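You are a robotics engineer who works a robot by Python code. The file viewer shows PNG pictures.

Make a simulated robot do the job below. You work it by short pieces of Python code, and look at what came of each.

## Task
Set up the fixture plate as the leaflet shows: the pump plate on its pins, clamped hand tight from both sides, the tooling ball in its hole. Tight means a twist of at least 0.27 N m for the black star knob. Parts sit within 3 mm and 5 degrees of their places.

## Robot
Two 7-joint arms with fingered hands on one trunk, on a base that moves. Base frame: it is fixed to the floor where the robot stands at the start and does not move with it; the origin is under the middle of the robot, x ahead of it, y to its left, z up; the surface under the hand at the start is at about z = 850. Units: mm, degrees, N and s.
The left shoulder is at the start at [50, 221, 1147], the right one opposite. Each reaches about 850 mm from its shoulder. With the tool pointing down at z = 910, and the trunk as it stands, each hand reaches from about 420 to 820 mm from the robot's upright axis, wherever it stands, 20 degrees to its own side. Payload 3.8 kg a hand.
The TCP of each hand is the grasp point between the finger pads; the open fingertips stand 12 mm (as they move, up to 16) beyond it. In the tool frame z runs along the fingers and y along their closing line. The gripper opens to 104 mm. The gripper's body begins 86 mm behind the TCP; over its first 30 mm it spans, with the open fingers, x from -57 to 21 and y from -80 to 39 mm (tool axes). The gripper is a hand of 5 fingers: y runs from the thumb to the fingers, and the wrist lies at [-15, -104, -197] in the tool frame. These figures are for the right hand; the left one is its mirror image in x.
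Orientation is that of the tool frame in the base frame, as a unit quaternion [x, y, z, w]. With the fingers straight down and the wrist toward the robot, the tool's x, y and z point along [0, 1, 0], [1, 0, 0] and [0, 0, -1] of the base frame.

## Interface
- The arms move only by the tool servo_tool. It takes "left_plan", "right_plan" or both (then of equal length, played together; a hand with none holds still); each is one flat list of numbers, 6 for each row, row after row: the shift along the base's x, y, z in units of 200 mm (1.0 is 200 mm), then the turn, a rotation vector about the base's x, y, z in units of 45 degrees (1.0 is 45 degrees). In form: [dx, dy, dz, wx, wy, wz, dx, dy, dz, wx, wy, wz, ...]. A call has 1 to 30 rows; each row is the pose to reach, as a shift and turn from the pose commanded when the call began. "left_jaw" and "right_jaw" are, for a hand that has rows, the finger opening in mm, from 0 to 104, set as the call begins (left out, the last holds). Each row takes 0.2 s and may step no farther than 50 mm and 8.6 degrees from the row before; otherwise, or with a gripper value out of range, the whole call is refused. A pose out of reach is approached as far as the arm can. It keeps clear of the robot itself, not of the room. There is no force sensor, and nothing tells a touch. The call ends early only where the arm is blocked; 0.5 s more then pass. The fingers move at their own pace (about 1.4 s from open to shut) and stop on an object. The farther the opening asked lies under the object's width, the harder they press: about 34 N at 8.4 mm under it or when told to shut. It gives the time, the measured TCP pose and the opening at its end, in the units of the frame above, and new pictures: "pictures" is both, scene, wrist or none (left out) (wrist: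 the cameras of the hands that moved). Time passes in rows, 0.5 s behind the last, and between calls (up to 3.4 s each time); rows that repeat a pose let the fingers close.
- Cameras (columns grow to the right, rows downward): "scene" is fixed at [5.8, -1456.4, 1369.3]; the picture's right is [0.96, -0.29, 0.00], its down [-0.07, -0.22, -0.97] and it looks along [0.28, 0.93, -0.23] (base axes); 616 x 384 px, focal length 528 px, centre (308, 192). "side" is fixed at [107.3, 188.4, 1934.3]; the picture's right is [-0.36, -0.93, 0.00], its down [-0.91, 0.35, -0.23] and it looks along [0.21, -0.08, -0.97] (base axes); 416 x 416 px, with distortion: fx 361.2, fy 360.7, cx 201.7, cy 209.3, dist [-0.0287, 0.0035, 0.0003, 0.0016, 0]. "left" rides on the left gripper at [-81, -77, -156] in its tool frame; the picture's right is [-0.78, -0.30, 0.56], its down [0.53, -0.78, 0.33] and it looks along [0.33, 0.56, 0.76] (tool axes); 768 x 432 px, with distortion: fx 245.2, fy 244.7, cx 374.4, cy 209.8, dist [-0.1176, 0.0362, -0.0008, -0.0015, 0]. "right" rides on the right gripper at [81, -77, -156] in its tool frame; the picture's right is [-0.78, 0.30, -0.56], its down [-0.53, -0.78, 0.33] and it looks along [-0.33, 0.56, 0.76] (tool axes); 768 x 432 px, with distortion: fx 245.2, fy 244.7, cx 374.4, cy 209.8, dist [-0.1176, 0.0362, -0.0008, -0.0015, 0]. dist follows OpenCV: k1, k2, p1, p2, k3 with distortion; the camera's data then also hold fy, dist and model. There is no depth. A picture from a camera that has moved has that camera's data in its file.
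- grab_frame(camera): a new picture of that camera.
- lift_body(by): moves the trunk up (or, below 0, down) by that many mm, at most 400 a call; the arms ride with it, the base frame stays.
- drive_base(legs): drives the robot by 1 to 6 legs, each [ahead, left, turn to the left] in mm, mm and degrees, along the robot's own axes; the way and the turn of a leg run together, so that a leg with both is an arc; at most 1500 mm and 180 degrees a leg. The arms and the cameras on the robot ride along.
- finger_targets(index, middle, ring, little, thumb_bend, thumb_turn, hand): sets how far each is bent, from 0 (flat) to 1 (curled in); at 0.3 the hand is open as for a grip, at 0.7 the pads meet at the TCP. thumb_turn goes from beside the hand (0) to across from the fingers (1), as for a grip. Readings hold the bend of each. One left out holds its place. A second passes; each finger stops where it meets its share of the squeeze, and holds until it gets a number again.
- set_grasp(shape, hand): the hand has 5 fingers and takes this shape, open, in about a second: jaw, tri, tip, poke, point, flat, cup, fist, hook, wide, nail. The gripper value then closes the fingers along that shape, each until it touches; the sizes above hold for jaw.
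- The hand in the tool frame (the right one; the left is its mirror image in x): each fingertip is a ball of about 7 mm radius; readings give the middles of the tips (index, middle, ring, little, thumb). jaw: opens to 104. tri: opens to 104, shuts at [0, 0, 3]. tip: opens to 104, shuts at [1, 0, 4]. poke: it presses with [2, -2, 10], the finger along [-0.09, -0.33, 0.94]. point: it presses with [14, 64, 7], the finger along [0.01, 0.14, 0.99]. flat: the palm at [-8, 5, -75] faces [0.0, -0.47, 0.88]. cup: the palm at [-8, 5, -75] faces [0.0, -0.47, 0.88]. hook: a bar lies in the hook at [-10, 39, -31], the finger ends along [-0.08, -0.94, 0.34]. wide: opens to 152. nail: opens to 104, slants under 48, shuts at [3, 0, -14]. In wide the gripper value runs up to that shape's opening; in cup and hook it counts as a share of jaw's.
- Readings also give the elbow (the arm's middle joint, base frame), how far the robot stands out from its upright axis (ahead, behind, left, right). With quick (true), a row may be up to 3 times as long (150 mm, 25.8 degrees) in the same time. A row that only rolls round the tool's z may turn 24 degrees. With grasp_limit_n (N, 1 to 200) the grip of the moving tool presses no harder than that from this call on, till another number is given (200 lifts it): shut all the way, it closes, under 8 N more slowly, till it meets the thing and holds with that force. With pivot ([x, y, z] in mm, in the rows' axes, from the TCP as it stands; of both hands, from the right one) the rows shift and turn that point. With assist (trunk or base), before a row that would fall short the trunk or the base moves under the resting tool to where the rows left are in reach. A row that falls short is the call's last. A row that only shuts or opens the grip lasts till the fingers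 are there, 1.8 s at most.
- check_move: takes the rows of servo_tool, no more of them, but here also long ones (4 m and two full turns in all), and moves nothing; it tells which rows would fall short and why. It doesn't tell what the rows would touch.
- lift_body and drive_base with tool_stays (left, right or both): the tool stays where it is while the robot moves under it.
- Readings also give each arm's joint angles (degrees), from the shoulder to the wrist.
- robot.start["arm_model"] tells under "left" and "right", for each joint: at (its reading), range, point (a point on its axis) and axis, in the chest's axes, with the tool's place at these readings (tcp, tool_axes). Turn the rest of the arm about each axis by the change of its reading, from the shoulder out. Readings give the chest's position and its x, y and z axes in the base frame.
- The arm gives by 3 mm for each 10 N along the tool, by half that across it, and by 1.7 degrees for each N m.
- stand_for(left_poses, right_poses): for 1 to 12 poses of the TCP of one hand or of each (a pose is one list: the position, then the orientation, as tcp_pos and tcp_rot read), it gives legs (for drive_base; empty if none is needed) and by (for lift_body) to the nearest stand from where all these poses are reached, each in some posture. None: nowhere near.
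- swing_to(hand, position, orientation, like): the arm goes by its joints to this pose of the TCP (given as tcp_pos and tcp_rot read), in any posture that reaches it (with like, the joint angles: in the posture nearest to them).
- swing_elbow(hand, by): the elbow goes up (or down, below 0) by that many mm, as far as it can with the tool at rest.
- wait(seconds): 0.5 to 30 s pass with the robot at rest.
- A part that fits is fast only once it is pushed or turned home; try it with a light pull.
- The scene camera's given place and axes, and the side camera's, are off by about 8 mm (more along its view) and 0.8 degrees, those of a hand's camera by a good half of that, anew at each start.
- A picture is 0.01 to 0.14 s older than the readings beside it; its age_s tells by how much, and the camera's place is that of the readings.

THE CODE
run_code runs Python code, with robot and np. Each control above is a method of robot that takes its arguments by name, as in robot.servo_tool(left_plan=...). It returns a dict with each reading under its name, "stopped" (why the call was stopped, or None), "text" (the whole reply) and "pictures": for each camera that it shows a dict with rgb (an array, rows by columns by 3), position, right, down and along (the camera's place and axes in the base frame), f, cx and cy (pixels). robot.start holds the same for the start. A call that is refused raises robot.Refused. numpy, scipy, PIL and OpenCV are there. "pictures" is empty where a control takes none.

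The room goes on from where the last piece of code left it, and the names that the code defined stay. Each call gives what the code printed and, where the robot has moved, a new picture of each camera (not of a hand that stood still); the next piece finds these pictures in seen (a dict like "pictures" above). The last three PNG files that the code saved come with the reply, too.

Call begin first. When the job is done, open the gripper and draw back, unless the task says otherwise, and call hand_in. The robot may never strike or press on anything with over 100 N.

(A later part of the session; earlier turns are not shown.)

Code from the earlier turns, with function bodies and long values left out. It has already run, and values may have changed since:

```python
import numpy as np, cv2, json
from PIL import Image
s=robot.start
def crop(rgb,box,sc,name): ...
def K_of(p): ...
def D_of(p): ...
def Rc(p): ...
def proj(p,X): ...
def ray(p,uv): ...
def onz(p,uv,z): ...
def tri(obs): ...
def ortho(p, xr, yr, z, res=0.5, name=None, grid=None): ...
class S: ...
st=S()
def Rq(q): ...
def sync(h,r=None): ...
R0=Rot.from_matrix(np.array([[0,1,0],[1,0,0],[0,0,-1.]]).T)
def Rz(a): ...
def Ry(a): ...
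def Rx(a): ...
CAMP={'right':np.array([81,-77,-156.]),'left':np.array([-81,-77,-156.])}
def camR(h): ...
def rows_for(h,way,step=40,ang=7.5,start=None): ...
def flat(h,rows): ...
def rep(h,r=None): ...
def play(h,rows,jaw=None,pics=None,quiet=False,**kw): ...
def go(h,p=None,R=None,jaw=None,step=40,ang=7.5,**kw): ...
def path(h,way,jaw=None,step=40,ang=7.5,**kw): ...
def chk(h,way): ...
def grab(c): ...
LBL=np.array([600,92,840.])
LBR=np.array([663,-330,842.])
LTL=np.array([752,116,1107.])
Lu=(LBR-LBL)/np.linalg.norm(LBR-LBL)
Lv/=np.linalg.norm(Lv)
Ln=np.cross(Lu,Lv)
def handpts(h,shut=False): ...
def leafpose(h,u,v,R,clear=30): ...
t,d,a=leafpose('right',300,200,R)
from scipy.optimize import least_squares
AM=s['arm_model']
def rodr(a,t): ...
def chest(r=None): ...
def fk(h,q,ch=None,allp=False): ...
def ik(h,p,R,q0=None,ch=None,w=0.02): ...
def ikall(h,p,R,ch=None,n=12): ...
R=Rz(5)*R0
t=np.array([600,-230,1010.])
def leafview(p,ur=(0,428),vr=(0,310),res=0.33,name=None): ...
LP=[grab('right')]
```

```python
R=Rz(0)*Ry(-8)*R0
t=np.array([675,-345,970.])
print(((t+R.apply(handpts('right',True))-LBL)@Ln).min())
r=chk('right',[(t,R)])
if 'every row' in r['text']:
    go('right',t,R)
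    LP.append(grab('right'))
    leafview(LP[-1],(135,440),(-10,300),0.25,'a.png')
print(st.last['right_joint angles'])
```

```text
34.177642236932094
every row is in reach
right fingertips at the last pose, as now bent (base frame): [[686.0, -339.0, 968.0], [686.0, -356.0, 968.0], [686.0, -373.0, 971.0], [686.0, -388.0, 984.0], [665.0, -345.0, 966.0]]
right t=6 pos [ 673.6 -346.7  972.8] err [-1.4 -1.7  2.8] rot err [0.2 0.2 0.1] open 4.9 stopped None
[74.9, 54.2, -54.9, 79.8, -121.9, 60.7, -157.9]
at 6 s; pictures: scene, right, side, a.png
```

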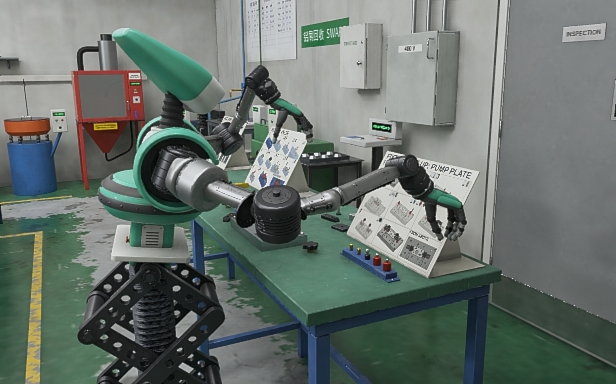

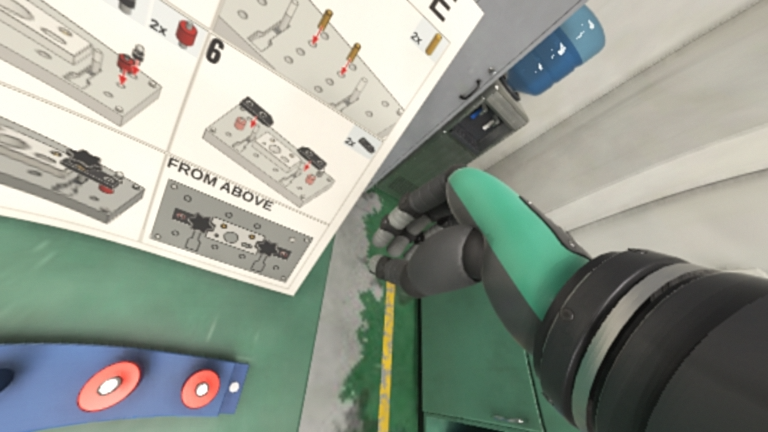

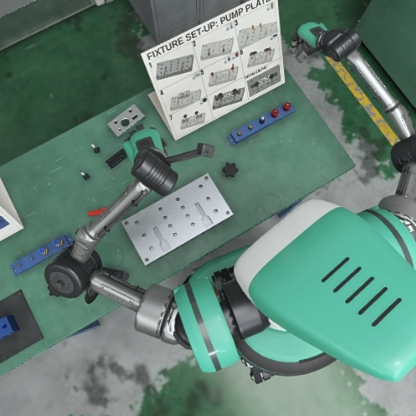

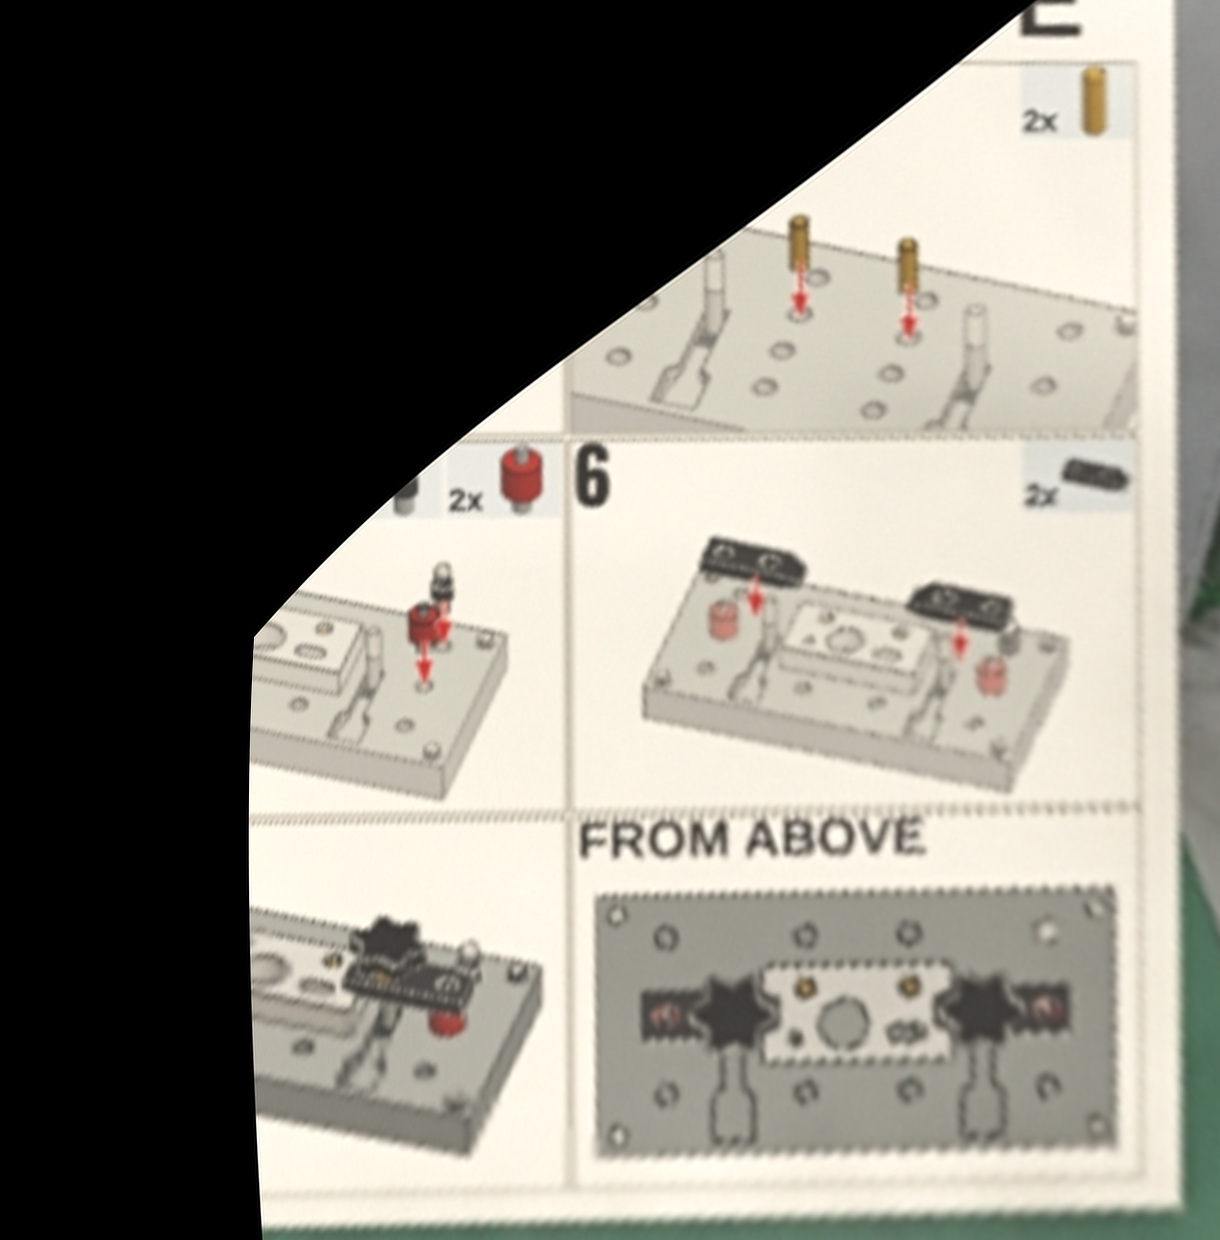

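```python
R=Rz(0)*Ry(-8)*R0
for i,(t,ur,vr) in enumerate([(np.array([690,-230,1040.]),(130,300),(90,290)),(np.array([680,-90,1040.]),(-5,300),(0,290))]):
    print(((t+R.apply(handpts('right',True))-LBL)@Ln).min())
    r=chk('right',[(t,R)])
    if 'every row' in r['text']:
        go('right',t,R)
        LP.append(grab('right'))
        leafview(LP[-1],ur,vr,0.2 if i==0 else 0.25,'ab'[i]+'.png')
print(st.last['right_joint angles'])
```

```text
41.825604927590334
every row is in reach
right fingertips at the last pose, as now bent (base frame): [[701.0, -224.0, 1038.0], [701.0, -241.0, 1038.0], [701.0, -258.0, 1041.0], [701.0, -273.0, 1054.0], [680.0, -230.0, 1036.0]]
right t=7 pos [ 689.5 -231.  1039.9] err [-0.5 -1.  -0.1] rot err [ 0.2  0.2 -0.1] open 4.9 stopped None
32.8123352398204
every row is in reach
right fingertips at the last pose, as now bent (base frame): [[691.0, -84.0, 1038.0], [691.0, -101.0, 1038.0], [691.0, -118.0, 1041.0], [691.0, -133.0, 1054.0], [670.0, -90.0, 1036.0]]
right t=9 pos [ 679.7  -88.7 1040.1] err [-0.3  1.3  0.1] rot err [0.2 0.2 0.1] open 4.9 stopped None
[89.0, 25.0, -63.9, 78.3, -136.1, 78.7, -133.5]
at 9 s; pictures: scene, right, side, a.png, b.png
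```

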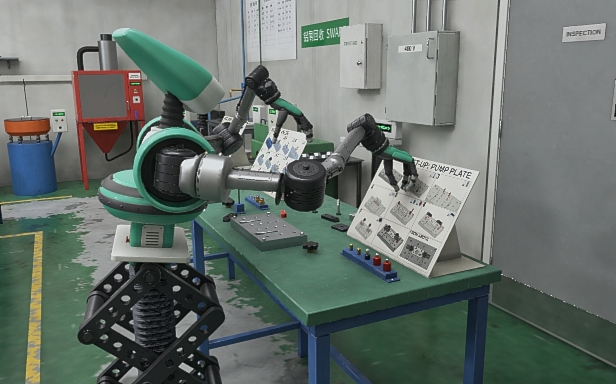

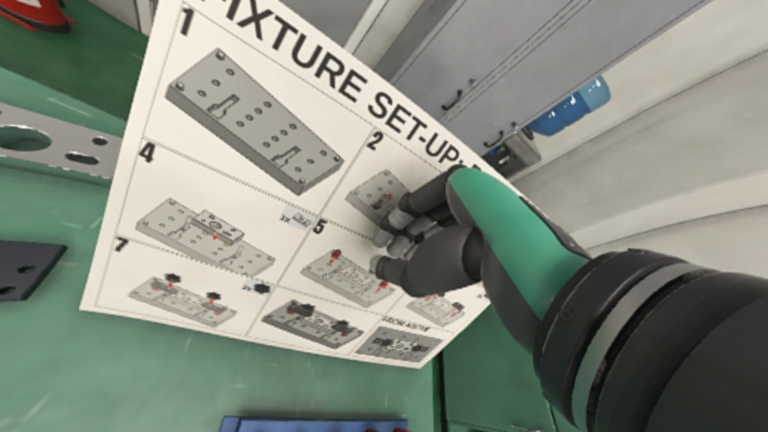

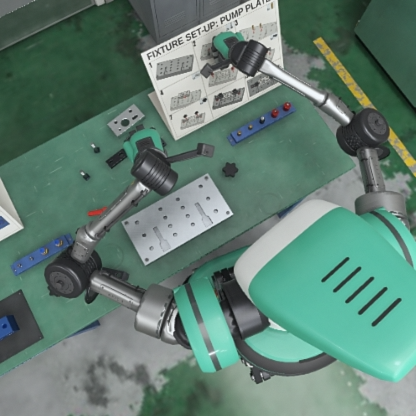

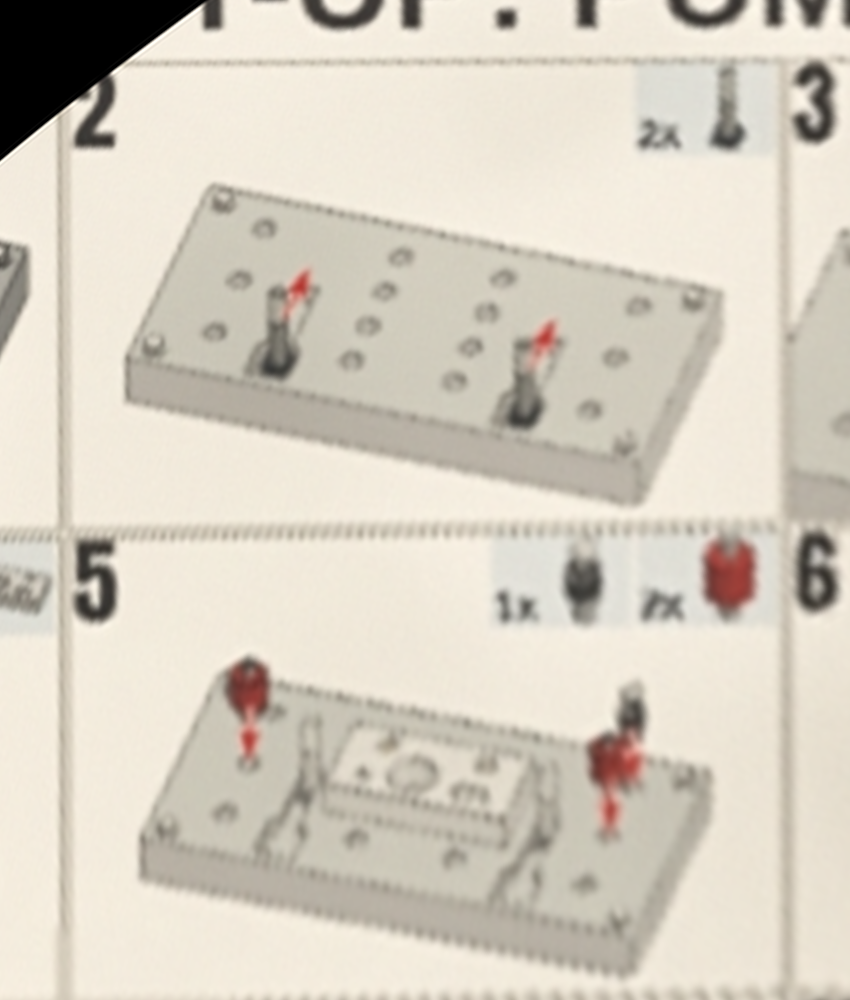

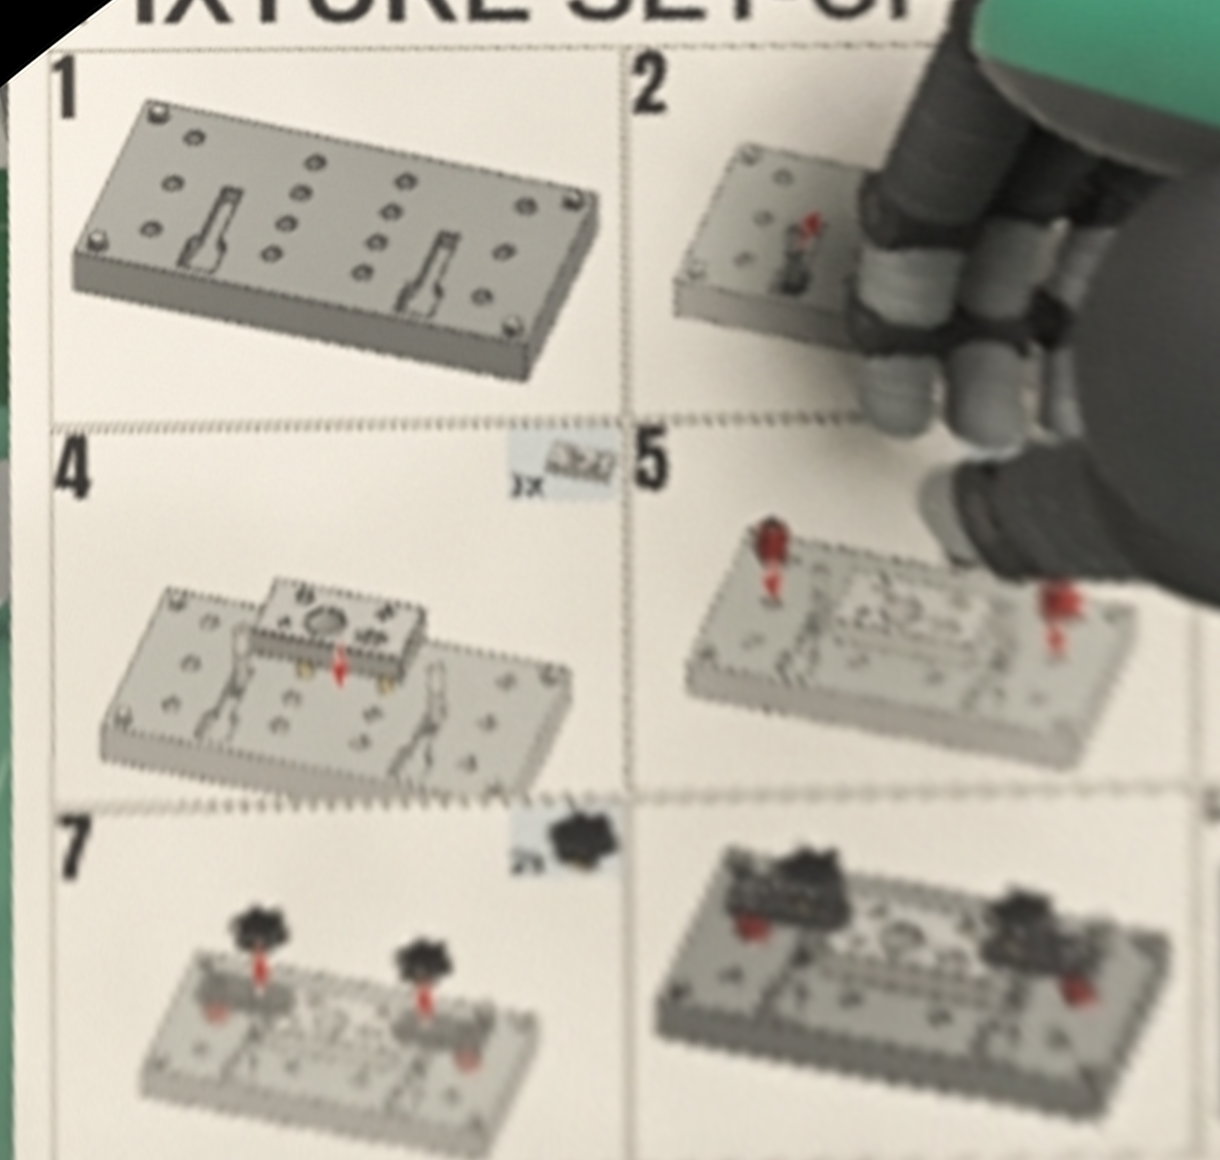

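```python
path('right',[([560,-150,1060],R0),([480,-250,1060],R0)])
go('left',None,None,jaw=30)
V=[]
def snap(h):
    r=robot.grab_frame(camera=h); p=r['pictures'][h]; st.last={**st.last,**r}
    p=dict(p); p['h']=h; p['tp']=np.array(r[h+'_tcp_pos']); p['tR']=Rq(r[h+'_tcp_rot']); p['tips']=np.array(r[h+'_fingertips']); p['clock']=r['clock']
    V.append(p); return p
r=chk('left',[([480,480,1060],R0)])
go('left',[480,480,1060],R0)
p=snap('left')
ortho(p,(150,800),(0,800),850,0.65,'a.png',50)
ortho(grab('side'),(150,850),(-400,800),850,1,'b.png',50)
print(st.last['left_joint angles'])
```

```text
right t=11 pos [ 478.1 -249.9 1060.1] err [-1.9  0.1  0.1] rot err [-0.2 -0.2 -0.1] open 4.9 stopped None
left t=13 pos [ 426.9  177.4 1156.3] err [-0.2  0.   0.1] rot err [0. 0. 0.] open 28.5 stopped None
every row is in reach
left fingertips at the last pose, as now bent (base frame): [[500.0, 472.0, 1057.0], [501.0, 489.0, 1057.0], [503.0, 505.0, 1061.0], [505.0, 521.0, 1073.0], [460.0, 477.0, 1059.0]]
left t=15 pos [ 478.3  477.4 1060.1] err [-1.7 -2.6  0.1] rot err [-0.1  0.1  0. ] open 30.0 stopped None
Traceback (most recent call last):
  File "code9", line 11, in <module>
    p=snap('left')
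  File "code9", line 7, in snap
    p=dict(p); p['h']=h; p['tp']=np.array(r[h+'_tcp_pos']); p['tR']=Rq(r[h+'_tcp_rot']); p['tips']=np.array(r[h+'_fingertips']); p['clock']=r['clock']
                                          ~^^^^^^^^^^^^^^
KeyError: 'left_tcp_pos'
at 15 s; pictures: scene, right, left, side
```

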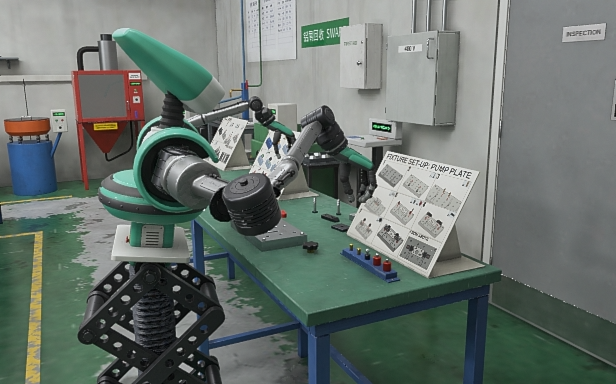

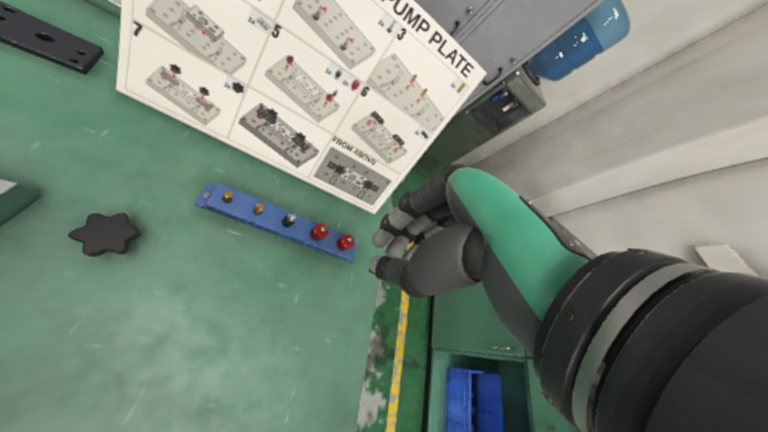

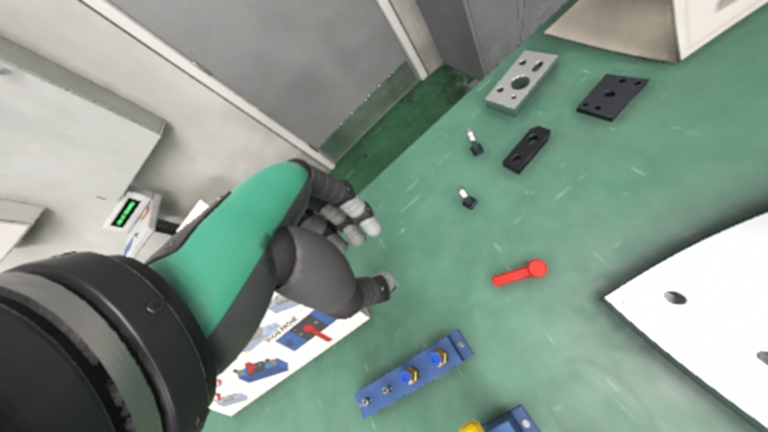

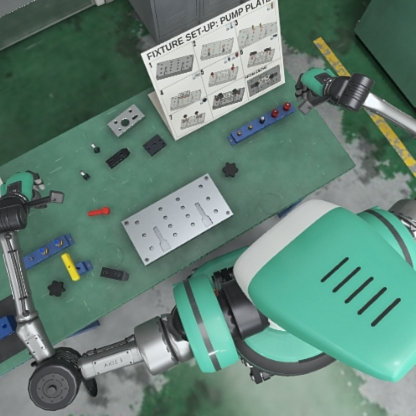

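```python
r=robot.grab_frame(camera='left'); print(r.keys(), r['text'])
def snap(h):
    r=robot.grab_frame(camera=h); p=dict(r['pictures'][h]); L=st.last
    p['h']=h; p['tp']=np.array(L[h+'_tcp_pos']); p['tR']=Rq(L[h+'_tcp_rot']); p['tips']=np.array(L[h+'_fingertips']); p['clock']=L['clock']
    V.append(p); return p
p=snap('left')
print(p['tR'].inv().apply(p['position']-p['tp']), p['tR'].inv().as_matrix()@Rc(p).T)
ortho(p,(150,800),(0,800),850,0.65,'a.png',50)
ortho(grab('side'),(150,850),(-400,800),850,1,'b.png',50)
print(st.last['left_joint angles'])
```

```text
dict_keys(['stopped', 'text', 'taken', 'pictures']) taken
[ -80.2  -78.6 -155.5] [[-0.8  0.5  0.3]
 [-0.3 -0.8  0.6]
 [ 0.6  0.3  0.8]]
[67.3, 94.9, -43.3, 102.1, 90.3, -68.6, 9.3]
at 15 s; pictures: a.png, b.png
```

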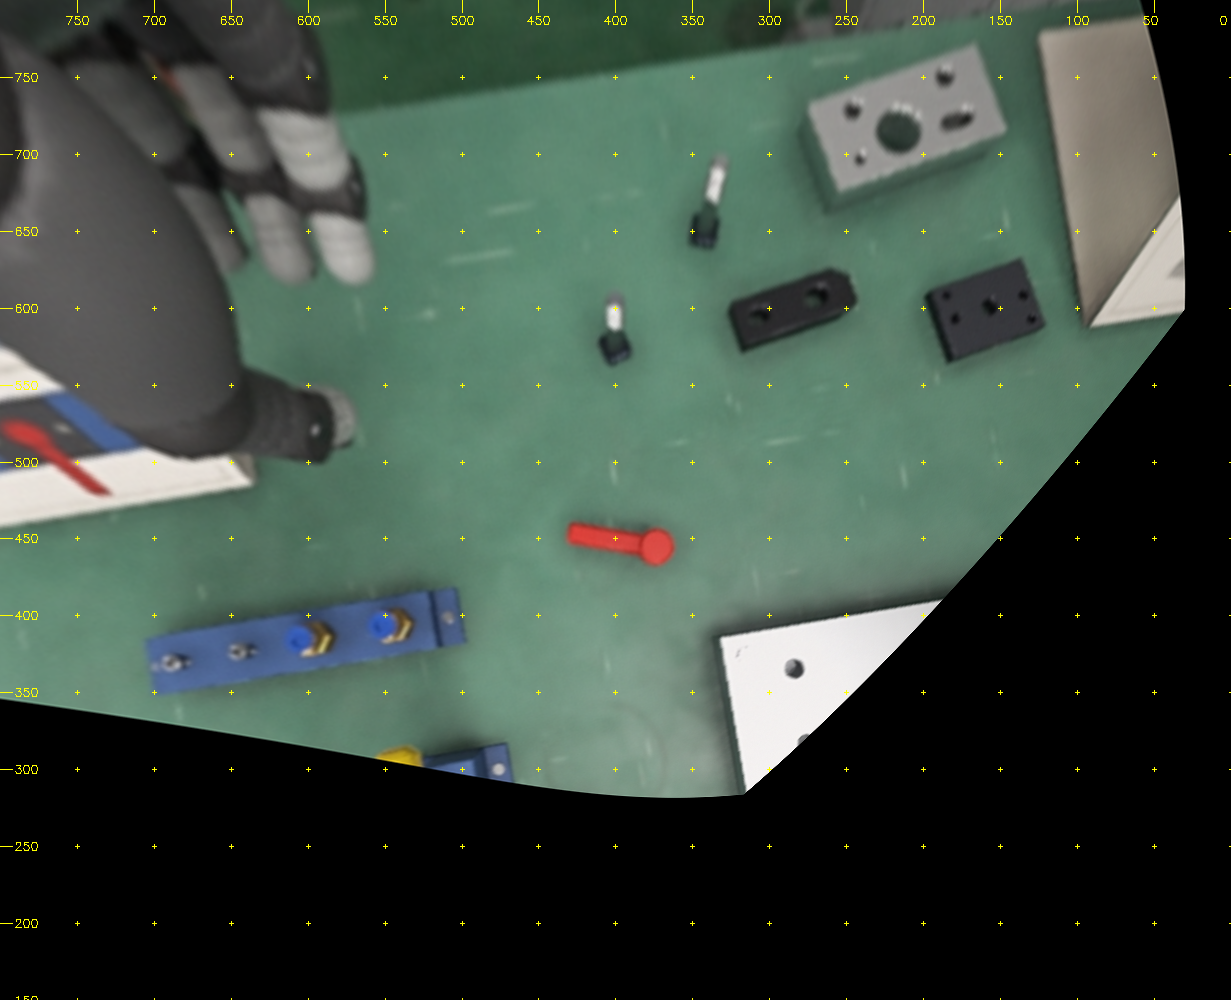

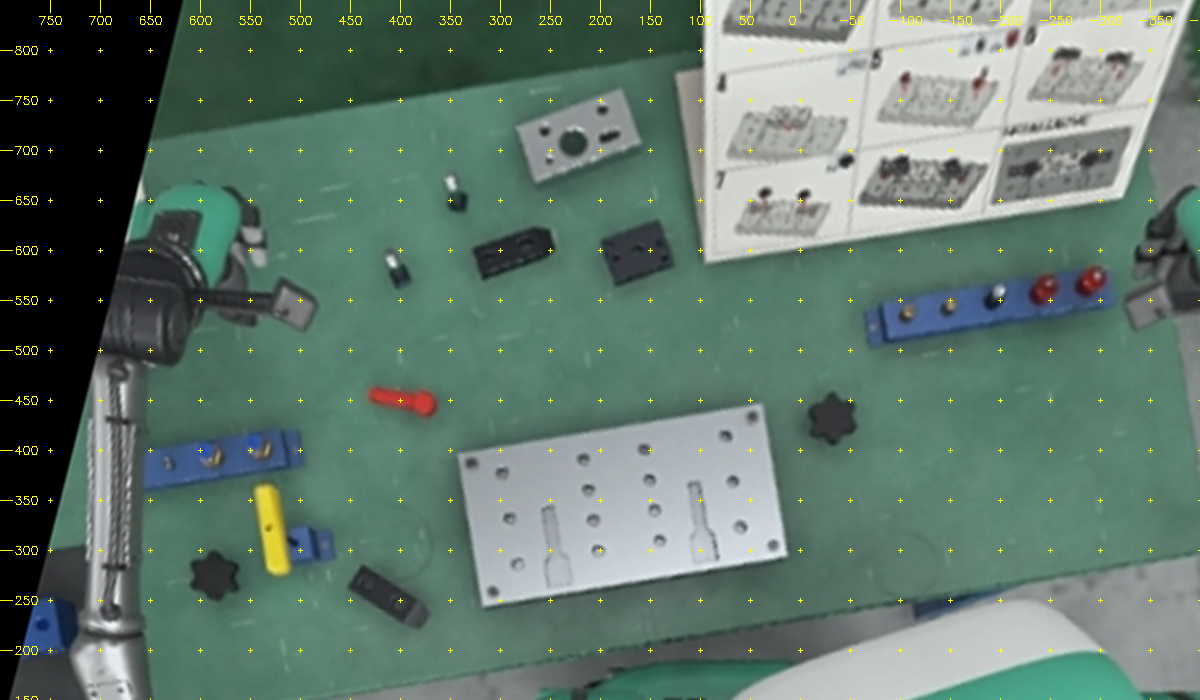

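```python
CAMR={'right':camR('right')[1],'left':None}
M=np.array([[-0.7756,-0.5352,-0.3346],[0.2960,-0.7767,0.5560],[-0.5575,0.3322,0.7608]])
u_,_,vt_=np.linalg.svd(M); CAMR['right']=u_@vt_
CAMR['left']=np.diag([-1,1,1])@CAMR['right']@np.diag([-1,1,1])
def snap(h,settle=True):
    if settle: st.last=robot.wait(seconds=0.5)
    r=robot.grab_frame(camera=h); p=dict(r['pictures'][h]); L=st.last
    p['h']=h; p['tp']=np.array(L[h+'_tcp_pos']); p['tR']=Rq(L[h+'_tcp_rot']); p['tips']=np.array(L[h+'_fingertips']); p['clock']=L['clock']; p['cmd']=st.cmd[h]; p['id']=len(V)
    V.append(p); return p
for t,R in [([440,330,1000],R0),([400,250,980],Rz(-30)*R0),([380,170,980],Rz(-70)*R0)]:
    r=chk('left',[(t,R)])
    if 'every row' in r['text']:
        go('left',t,R); p=snap('left')
        print(p['id'],p['tp']-st.cmd['left'][0],p['tR'].inv().apply(p['position']-p['tp']), np.degrees(cv2.Rodrigues(p['tR'].inv().as_matrix()@Rc(p).T@CAMR['left'].T)[0].ravel())*10, st.last['left_joint angles'])
for i,p in enumerate(V[-3:]): ortho(p,(220,470),(0,360),875,0.33,'abc'[i]+'.png',50)
```

```text
every row is in reach
left fingertips at the last pose, as now bent (base frame): [[462.0, 322.0, 997.0], [462.0, 339.0, 997.0], [463.0, 355.0, 1001.0], [465.0, 371.0, 1013.0], [417.0, 328.0, 998.0]]
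left t=17 pos [440.7 328.3 997. ] err [ 0.7 -1.7 -3. ] rot err [0.2 0.  0. ] open 30.0 stopped None
1 [ 0.8 -1.5 -2.8] [ -81.2  -78.5 -155.3] [-0.1 -1.7 -0.4] [61.7, 96.1, -46.0, 130.8, 74.6, -64.2, 41.0]
every row is in reach
left fingertips at the last pose, as now bent (base frame): [[416.0, 232.0, 977.0], [424.0, 247.0, 977.0], [433.0, 260.0, 981.0], [443.0, 273.0, 993.0], [380.0, 260.0, 978.0]]
left t=19 pos [400.8 248.4 978.6] err [ 0.8 -1.6 -1.4] rot err [0.1 0.1 0. ] open 30.0 stopped None
2 [ 0.7 -1.4 -1.4] [ -81.2  -77.9 -154.6] [-0.9 -1.8  0.4] [62.4, 95.9, -48.5, 137.2, 87.3, -55.5, 15.6]
every row is in reach
left fingertips at the last pose, as now bent (base frame): [[381.0, 146.0, 977.0], [397.0, 151.0, 977.0], [413.0, 156.0, 981.0], [429.0, 160.0, 993.0], [372.0, 190.0, 978.0]]
left t=21 pos [380.8 165.8 978.5] err [ 0.8 -4.2 -1.5] rot err [ 0.   0.  -0.2] open 30.0 stopped None
3 [ 0.9 -4.1 -1.5] [ -80.7  -79.1 -156.6] [-0.  -1.  -0.8] [62.6, 77.1, -47.5, 130.8, 102.0, -65.9, -20.8]
at 21 s; pictures: scene, left, side, a.png, b.png, c.png
```

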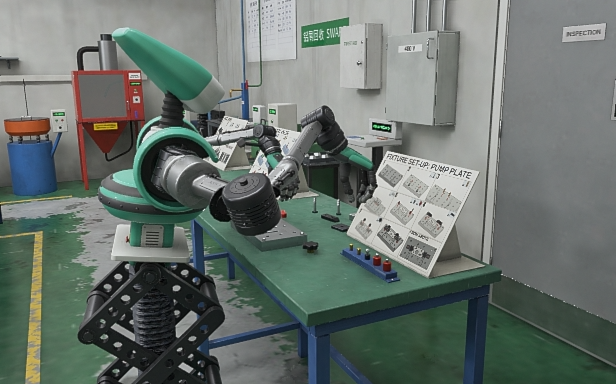

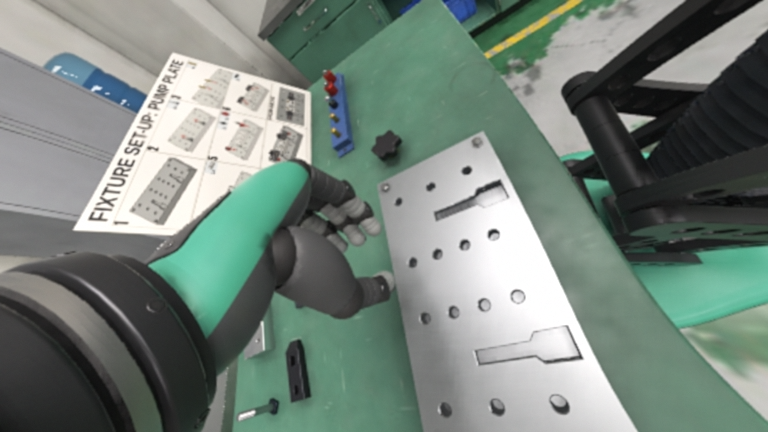

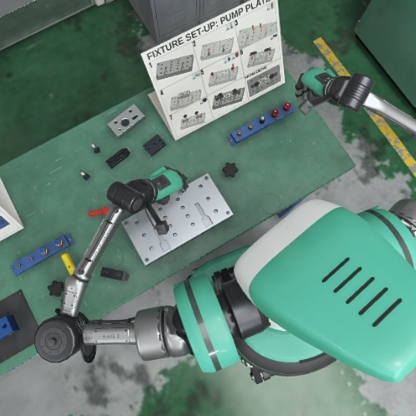

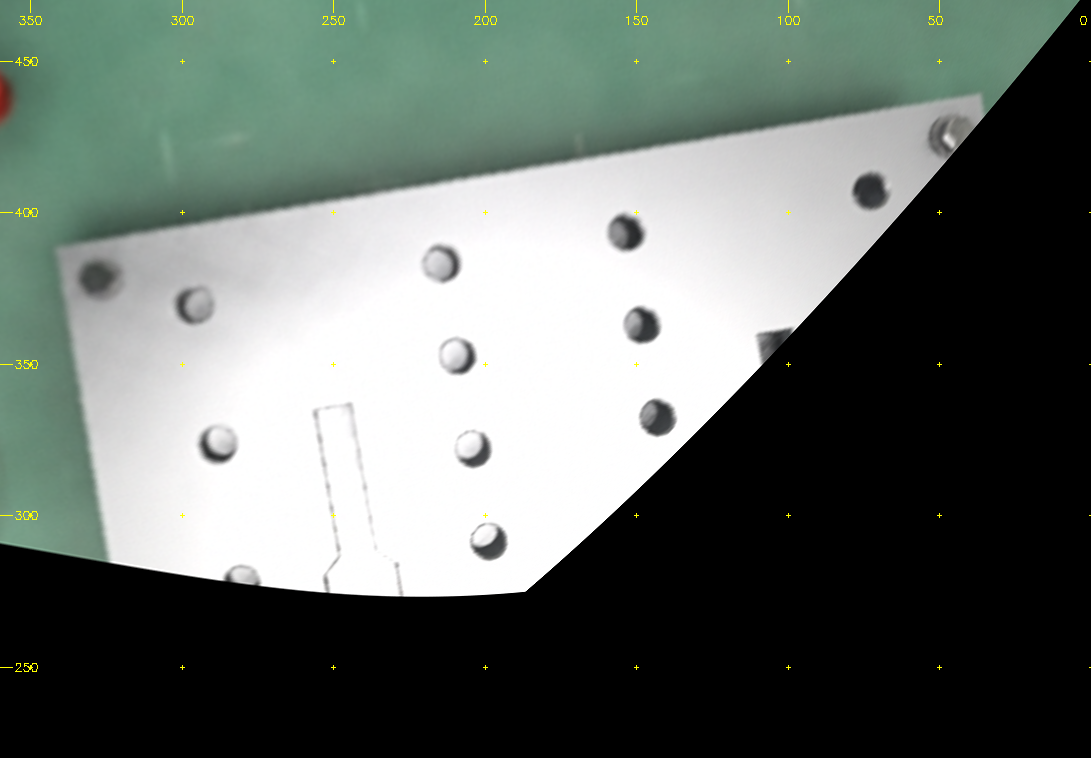

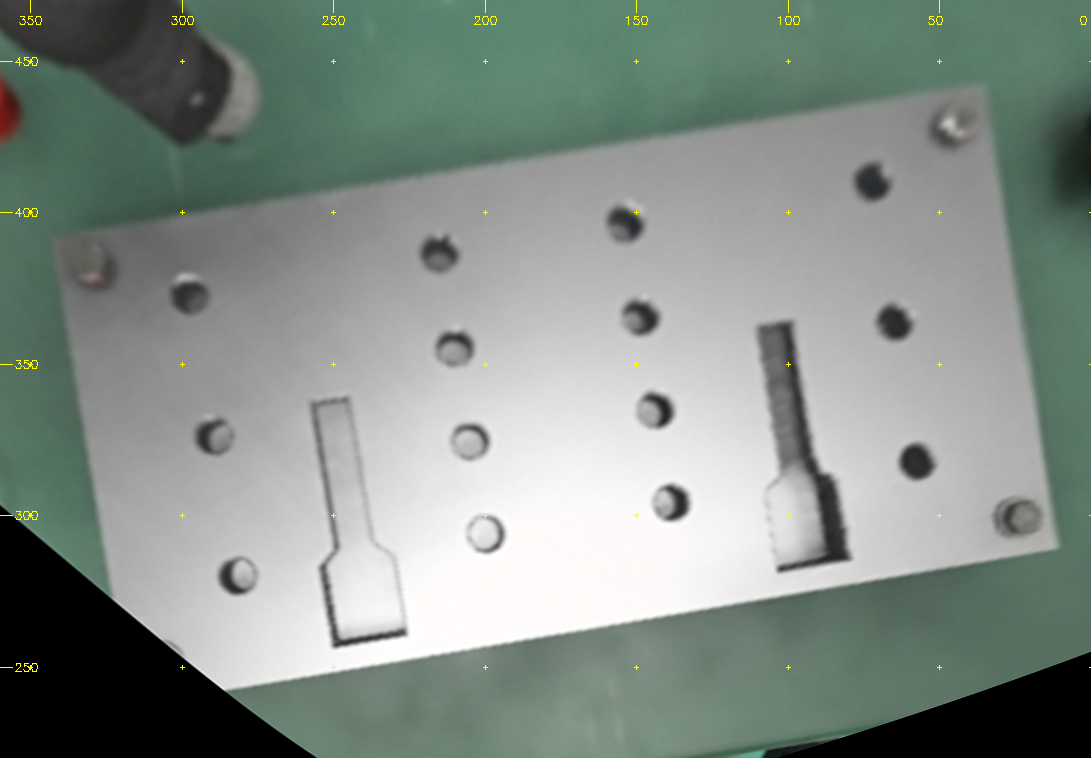

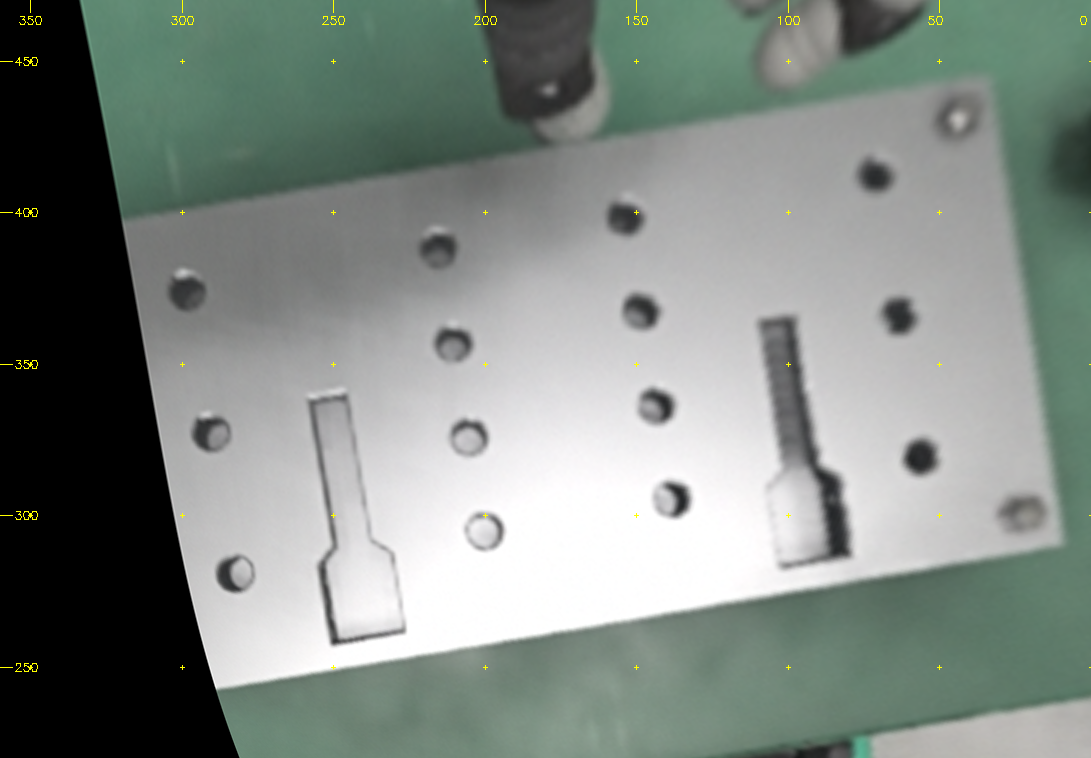

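```python
np.set_printoptions(precision=2,suppress=True,linewidth=170)
for i in range(4):
    r=robot.wait(seconds=0.5); st.last=r; p=robot.grab_frame(camera='left')['pictures']['left']
    print(r['left_tcp_pos'],r['left_tcp_rot'],p['position'],r['left_joint angles'],r['robot x, y, heading'],r['chest position'],fk('left',r['left_joint angles'])[0])
print(r['text'])
for i in range(6):
    c=st.cmd['left'][0]+np.array([0,0,1 if i%2==0 else -1])*10
    r=play('left',[(c,st.cmd['left'][1])]*3,quiet=True,pics='wrist'); p=r['pictures']['left']
    print(np.array(r['left_tcp_pos'])-c,p['position']-Rq(r['left_tcp_rot']).apply(CAMP['left'])-c,fk('left',r['left_joint angles'])[0]-c,r['robot x, y, heading'],r['chest position'])
```

```text
[380.9, 166.0, 978.4] [0.985, 0.173, 0.0, -0.001] [ 278.1  212.5 1135.2] [62.6, 77.1, -47.5, 130.8, 102.0, -65.9, -20.8] [1.3, 0.6, 0.1] [10.3, -0.4, 1155.2] [379.59 166.21 979.6 ]
[380.9, 166.0, 978.5] [0.985, 0.173, 0.0, -0.001] [ 278.1  212.5 1135.2] [62.6, 77.1, -47.5, 130.8, 102.0, -65.9, -20.8] [1.3, 0.6, 0.1] [10.3, -0.4, 1155.2] [379.59 166.21 979.6 ]
[380.9, 166.0, 978.5] [0.985, 0.173, 0.0, -0.001] [ 278.   212.5 1135.2] [62.6, 77.1, -47.5, 130.8, 102.0, -65.9, -20.8] [1.3, 0.6, 0.1] [10.3, -0.4, 1155.2] [379.59 166.21 979.6 ]
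[380.9, 166.0, 978.5] [0.985, 0.173, 0.0, -0.001] [ 278.   212.5 1135.2] [62.6, 77.1, -47.5, 130.8, 102.0, -65.9, -20.8] [1.3, 0.6, 0.1] [10.3, -0.4, 1155.2] [379.59 166.21 979.6 ]
clock: 23.5
left_tcp_pos: [380.9, 166.0, 978.5]
left_tcp_rot: [0.985, 0.173, 0.0, -0.001]
left_opening: 30.0
left_shape: jaw
left_bend: [0.59, 0.59, 0.58, 0.58, 0.59, 1.0]
left_fingertips: [[-6.3, 22.4, 4.1], [10.6, 22.0, 4.6], [27.2, 23.2, -0.1], [43.4, 24.3, -11.4], [0.0, -22.6, 3.0]]
left_joint angles: [62.6, 77.1, -47.5, 130.8, 102.0, -65.9, -20.8]
left_elbow: [132.2, 498.5, 1117.0]
right_tcp_pos: [478.3, -249.7, 1060.0]
right_tcp_rot: [0.708, 0.707, -0.001, 0.001]
right_opening: 4.9
right_shape: jaw
right_bend: [0.68, 0.68, 0.68, 0.68, 0.68, 1.0]
right_fingertips: [[6.4, 10.9, 4.7], [-11.3, 9.6, 4.8], [-28.4, 9.7, 1.6], [-42.7, 12.2, -11.9], [-0.6, -10.8, 2.4]]
right_joint angles: [77.6, 69.2, -47.6, 124.0, -111.8, 89.3, -132.3]
right_elbow: [174.6, -485.2, 1124.5]
trunk travel left (down, up): [-225.0, 231.0]
robot x, y, heading: [1.3, 0.6, 0.1]
stands out: [530.0, 331.0, 573.0, 562.0]
chest position: [10.3, -0.4, 1155.2]
chest axes: [[0.9903, 0.0, -0.139], [0.0, 1.0, 0.0], [0.139, 0.0, 0.9903]]
[-0.8 -3.8 -0.5] [ 0.49 -2.49 -0.6 ] [ 0.06 -3.19  0.9 ] [1.3, 0.6, 0.1] [10.2, -0.4, 1155.2]
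[-0.2 -3.7 -0.3] [-1.97 -2.54 -1.21] [-0.96 -3.63  0.51] [1.3, 0.6, 0.1] [10.3, -0.3, 1155.2]
[-0.8 -2.  -0.8] [-1.51 -1.29 -1.1 ] [-0.73 -3.39  0.5 ] [1.3, 0.6, 0.1] [10.2, -0.4, 1155.2]
[-1.9 -3.4 -0.5] [-1.76 -1.18 -0.12] [-2.13 -3.49  1.09] [1.3, 0.6, 0.1] [10.3, -0.3, 1155.2]
[-0.2 -2.4  0.7] [-1.36 -1.38 -0.92] [-2.08 -2.05 -0.64] [1.3, 0.6, 0.1] [11.0, 0.7, 1150.7]
[-2.  -3.6  0.5] [-1.71 -2.49  0.2 ] [-1.94 -2.19  0.19] [1.3, 0.6, 0.1] [11.2, 0.7, 1150.7]
at 28 s; pictures: scene, side
```

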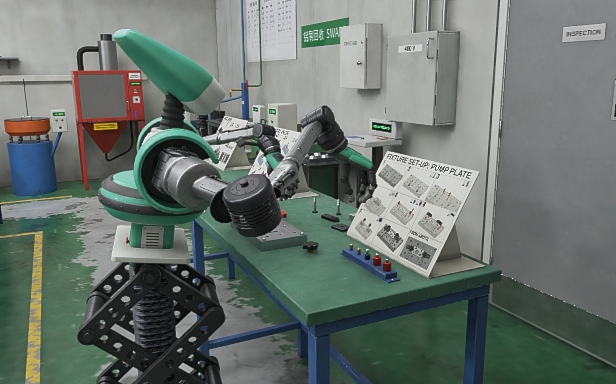

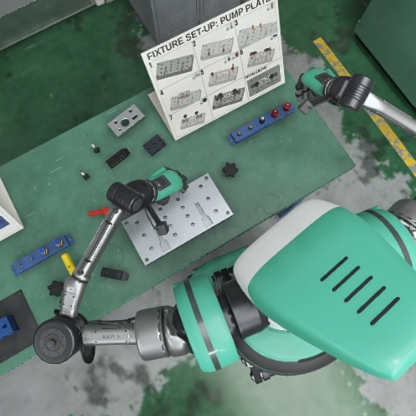

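```python
from scipy import ndimage as ndi
def gray(p):
    if 'g' not in p: p['g']=ndi.spline_filter(p['rgb'].astype(float)@np.array([.3,.59,.11]),3)
    return p['g']
def samp(p,uv):
    return ndi.map_coordinates(gray(p),[uv[...,1],uv[...,0]],order=3,prefilter=False,mode='nearest')
def inimg(p,uv,m=4):
    H,W=p['rgb'].shape[:2]
    return (uv[...,0]>m)&(uv[...,0]<W-1-m)&(uv[...,1]>m)&(uv[...,1]<H-1-m)
def circfit(p,c,z,r0=5.8,srch=5,dr=0.8):
    th=np.linspace(0,2*np.pi,48,endpoint=False); U=np.stack([np.cos(th),np.sin(th),0*th],1)
    def sc(x):
        C=np.array([x[0],x[1],z]); a=samp(p,proj(p,C+U*(x[2]+0.5))); b=samp(p,proj(p,C+U*(x[2]-0.5)))
        return np.sqrt(np.abs(a-b)+2).mean()
    best=None
    for dx in np.arange(-srch,srch+.1,1):
        for dy in np.arange(-srch,srch+.1,1):
            x=[c[0]+dx,c[1]+dy,r0]; v=sc(x)
            if best is None or v>best[0]: best=(v,x)
    from scipy.optimize import minimize
    x0=np.array(best[1]); r=minimize(lambda x:-sc(x)+0.3*((x[2]-r0)/dr)**2,x0,method='Nelder-Mead',options=dict(xatol=0.02,fatol=1e-3,initial_simplex=np.vstack([x0,x0+0.4*np.eye(3)])))
    return r.x,-r.fun
HO=np.array([(a,b) for b in(30,-30) for a in(45,15,-15,-45)]+[(a,b) for b in(110,-110) for a in(45,0,-45)],float)
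for p in V[1:4]:
    ang=np.radians(9.3); A=np.array([[np.cos(ang),-np.sin(ang)],[np.sin(ang),np.cos(ang)]])
    c0=np.array([345,177]); out=[]
    for k,hh in enumerate(HO):
        c=c0+A@hh*1.035
        if not inimg(p,proj(p,[c[0],c[1],875]),12): continue
        x,v=circfit(p,c,875); out.append((k,*x,v))
    out=np.array(out); p['holes']={int(o[0]):proj(p,[o[1],o[2],875]) for o in out}
    print(out)
    k=out[:,0].astype(int)
    X=np.c_[HO[k],np.zeros(len(k))]; uv=np.array([p['holes'][i] for i in k])
    ok,rv,tv=cv2.solvePnP(X,uv,K_of(p),D_of(p))
    e=cv2.projectPoints(X,rv,tv,K_of(p),D_of(p))[0][:,0]-uv
    Rm=cv2.Rodrigues(rv)[0]; print('err',e.T); print('plate origin',p['position']+Rc(p).T@tv.ravel(),np.degrees(cv2.Rodrigues(Rc(p).T@Rm)[0].ravel()))
```

```text
[[  0.   383.04 214.66   6.14   7.83]
 [  1.   352.16 209.05   5.8    7.94]
 [  2.   321.69 203.69   5.73   8.37]
 [  3.   291.07 198.53   5.74   9.52]
 [  4.   393.26 153.79   5.82   8.74]
 [  5.   362.8  148.4    5.99   9.52]
 [  6.   332.33 143.14   6.03  10.55]
 [  8.   369.37 295.56   6.18   6.26]
 [  9.   322.76 288.2    5.73   7.17]
 [ 11.   406.83  73.12   5.69   8.1 ]]
err [[ 0.42 -0.23 -0.3  -0.17  0.24  0.15  0.38 -0.15 -0.05 -0.25]
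 [ 0.04 -0.15 -0.   -0.06 -0.03 -0.02  0.    0.56 -0.25 -0.  ]]
plate origin [342.91 178.24 883.59] [0.71 0.56 9.71]
[[  0.   385.83 215.24   5.78   5.82]
 [  1.   354.76 210.14   6.     6.4 ]
 [  2.   324.25 205.13   6.15   7.04]
 [  3.   293.11 199.4    5.65   7.03]
 [  4.   395.74 154.12   5.72   6.07]
 [  5.   365.1  149.09   5.74   6.66]
 [  6.   334.48 144.23   5.89   7.52]
 [  7.   304.17 138.9    5.98   8.42]
 [  8.   371.82 297.36   5.71   5.51]
 [  9.   325.83 289.     5.96   5.96]
 [ 10.   279.57 281.97   5.84   7.06]
 [ 11.   409.7   72.44   5.66   5.64]
 [ 12.   363.47  65.12   5.56   6.53]
 [ 13.   317.58  57.61   5.71   7.66]]
err [[ 0.11 -0.1   0.18 -0.73 -0.08  0.03  0.2   0.44 -0.06 -0.15  0.19  0.09 -0.02 -0.07]
 [ 0.23  0.   -0.05  0.15 -0.06 -0.11 -0.33  0.01  0.01  0.52 -0.46  0.21 -0.01 -0.03]]
plate origin [342.87 178.34 883.83] [ 0.4  -0.46  9.63]
[[  0.   387.12 215.41   5.8    5.17]
 [  1.   356.1  210.64   5.83   6.46]
 [  2.   325.39 205.39   6.13   7.04]
 [  3.   294.99 199.26   5.69   6.64]
 [  4.   397.76 154.05   5.5    5.81]
 [  5.   367.   148.92   5.81   6.42]
 [  6.   335.85 143.82   5.79   7.21]
 [  7.   305.22 138.7    5.99   7.55]
 [  8.   373.18 298.15   5.75   5.57]
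 [  9.   326.8  289.98   6.02   6.75]
 [ 10.   280.49 282.92   5.82   7.7 ]
 [ 11.   411.9   71.52   5.38   5.18]
 [ 12.   365.82  63.57   5.65   5.84]
 [ 13.   319.23  56.34   5.56   6.99]]
err [[-0.03 -0.27 -0.14  0.59  0.06  0.1  -0.22 -0.05 -0.01 -0.04 -0.23  0.18  0.29 -0.06]
 [ 0.42 -0.08 -0.13  0.76  0.05 -0.11 -0.26 -0.49  0.08  0.5  -0.7   0.25  0.17 -0.32]]
plate origin [343.3  178.54 886.08] [0.11 0.27 9.7 ]
at 28 s; pictures: none, as the robot has not moved
```

```python
PL=np.array([343,178.4,884.]); PA=9.7
def pl(a,b,z=0): return PL+Rz(PA).apply([a,b,z])
ch0=(np.array([10.2,0,1152.]),chest()[1])
for D in(440,490,540):
    print('D',D)
    for nm,(a,b,z) in dict(pocketL=(-58,72,40),pocketR=(-58,-72,40),boltL=(0,72,50),boltR=(0,-72,50),postL=(0,110,15),ball=(45,-110,15),pump=(368,-20,-20),bolt2=(330,109,10)).items():
        out=[]
        for yaw in(-120,-90,-45,0,30,60):
            q,e,mg=ik('left',np.array([D+a,b,884+z]),Rz(yaw)*R0,[62,60,-48,115,80,-65,20-yaw*-1],ch0)
            out.append('%4d'%mg if e<2 else '  --')
        print('  %8s'%nm,*out)
```

```text
D 440
   pocketL   33   21    5    3   10   14
   pocketR   38   31   19   23   16   13
     boltL   23   34   17   13   20   17
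     boltR   34   44   29   30   22   14
     postL   32   34   17   11   17   16
      ball   29   39   41   30   18    7
      pump   --   --   --   --   --   --
     bolt2   --   --   --   --   --   --
D 490
   pocketL   23   32   16   12   19   17
   pocketR   35   42   28   28   19   14
     boltL   28   35   28   23   23   12
     boltR   32   44   40   26   20   13
     postL   28   37   28   21   22   14
      ball   17   33   37   28   14    3
      pump   --   --   --   --   --   --
     bolt2   --   --   --   --   --   --
D 540
   pocketL   27   36   27   22   17   16
   pocketR   32   46   38   28   21   14
     boltL   24   36   40   34   24   16
     boltR   25   39   43   35   22   11
     postL   24   33   40   32   16   17
      ball   --   21   31   25   12   --
      pump   --   --   --   --   --   --
     bolt2   --   --   --   --   --   --
at 28 s; pictures: none, as the robot has not moved
```

```python
go('left',[480,250,1060],R0)
def basepose(): return np.array(st.last['robot x, y, heading'],float)
def drive_to(x,y,hd,order='al'):
    b=basepose(); d=Rz(-b[2]).apply([x-b[0],y-b[1],0]); legs=[]
    for o in order:
        if o=='a' and abs(d[0])>3: legs.append([float(d[0]),0,0])
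        if o=='l' and abs(d[1])>3: legs.append([0,float(d[1]),0])
    if abs(hd-b[2])>1: legs.append([0,0,float(hd-b[2])])
    if not legs: return
    r=robot.drive_base(legs=legs); st.last=r
    for h in('left','right'):
        nb=basepose(); p,R=st.cmd[h]; T=Rz(nb[2]-b[2])
        st.cmd[h]=(T.apply(p-np.array([b[0],b[1],0]))+np.array([nb[0],nb[1],0]),T*R); rep(h)
    print('base',basepose(),r['stopped']); return r
t=pl(-470,0); r=drive_to(t[0],t[1],PA); print(r['text'])
```

```text
left t=30 pos [ 481.8  247.3 1061.9] err [ 1.8 -2.7  1.9] rot err [-0.1  0.1  0.3] open 30.0 stopped None
left t=33 pos [ 314.3  419.9 1061. ] err [-0.6 -3.6  1. ] rot err [-0.1  0.1  0.3] open 30.3 stopped None
right t=33 pos [ 392.7  -68.1 1060.6] err [-2.1  1.9  0.6] rot err [-0.2 -0.  -0. ] open 4.9 stopped None
base [-117.8  100.8    9.3] None
clock: 33.2
left_tcp_pos: [314.3, 419.9, 1061.0]
left_tcp_rot: [0.646, 0.763, -0.001, 0.0]
left_opening: 30.3
left_shape: jaw
left_bend: [0.59, 0.59, 0.58, 0.58, 0.59, 1.0]
left_fingertips: [[-6.3, 22.4, 4.1], [10.6, 22.0, 4.6], [27.2, 23.2, -0.1], [43.4, 24.3, -11.4], [0.0, -22.6, 3.0]]
left_joint angles: [81.0, 69.4, -50.2, 123.4, 69.3, -89.2, 47.9]
left_elbow: [-27.0, 608.6, 1125.9]
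right_tcp_pos: [392.7, -68.1, 1060.6]
right_tcp_rot: [0.648, 0.761, -0.001, 0.001]
right_opening: 4.9
right_shape: jaw
right_bend: [0.68, 0.68, 0.68, 0.68, 0.68, 1.0]
right_fingertips: [[6.4, 10.9, 4.7], [-11.3, 9.6, 4.8], [-28.4, 9.7, 1.6], [-42.7, 12.2, -11.9], [-0.6, -10.8, 2.4]]
right_joint angles: [78.1, 69.1, -47.2, 124.0, -111.4, 89.8, -132.3]
right_elbow: [131.1, -353.9, 1123.5]
trunk travel left (down, up): [-224.0, 233.0]
robot x, y, heading: [-117.8, 100.8, 9.3]
stands out: [541.0, 368.0, 562.0, 561.0]
chest position: [-108.1, 100.4, 1151.3]
chest axes: [[0.9769, 0.1593, -0.1425], [-0.1611, 0.9869, -0.0005], [0.1406, 0.0235, 0.9898]]
at 33 s; pictures: scene, right, left, side
```

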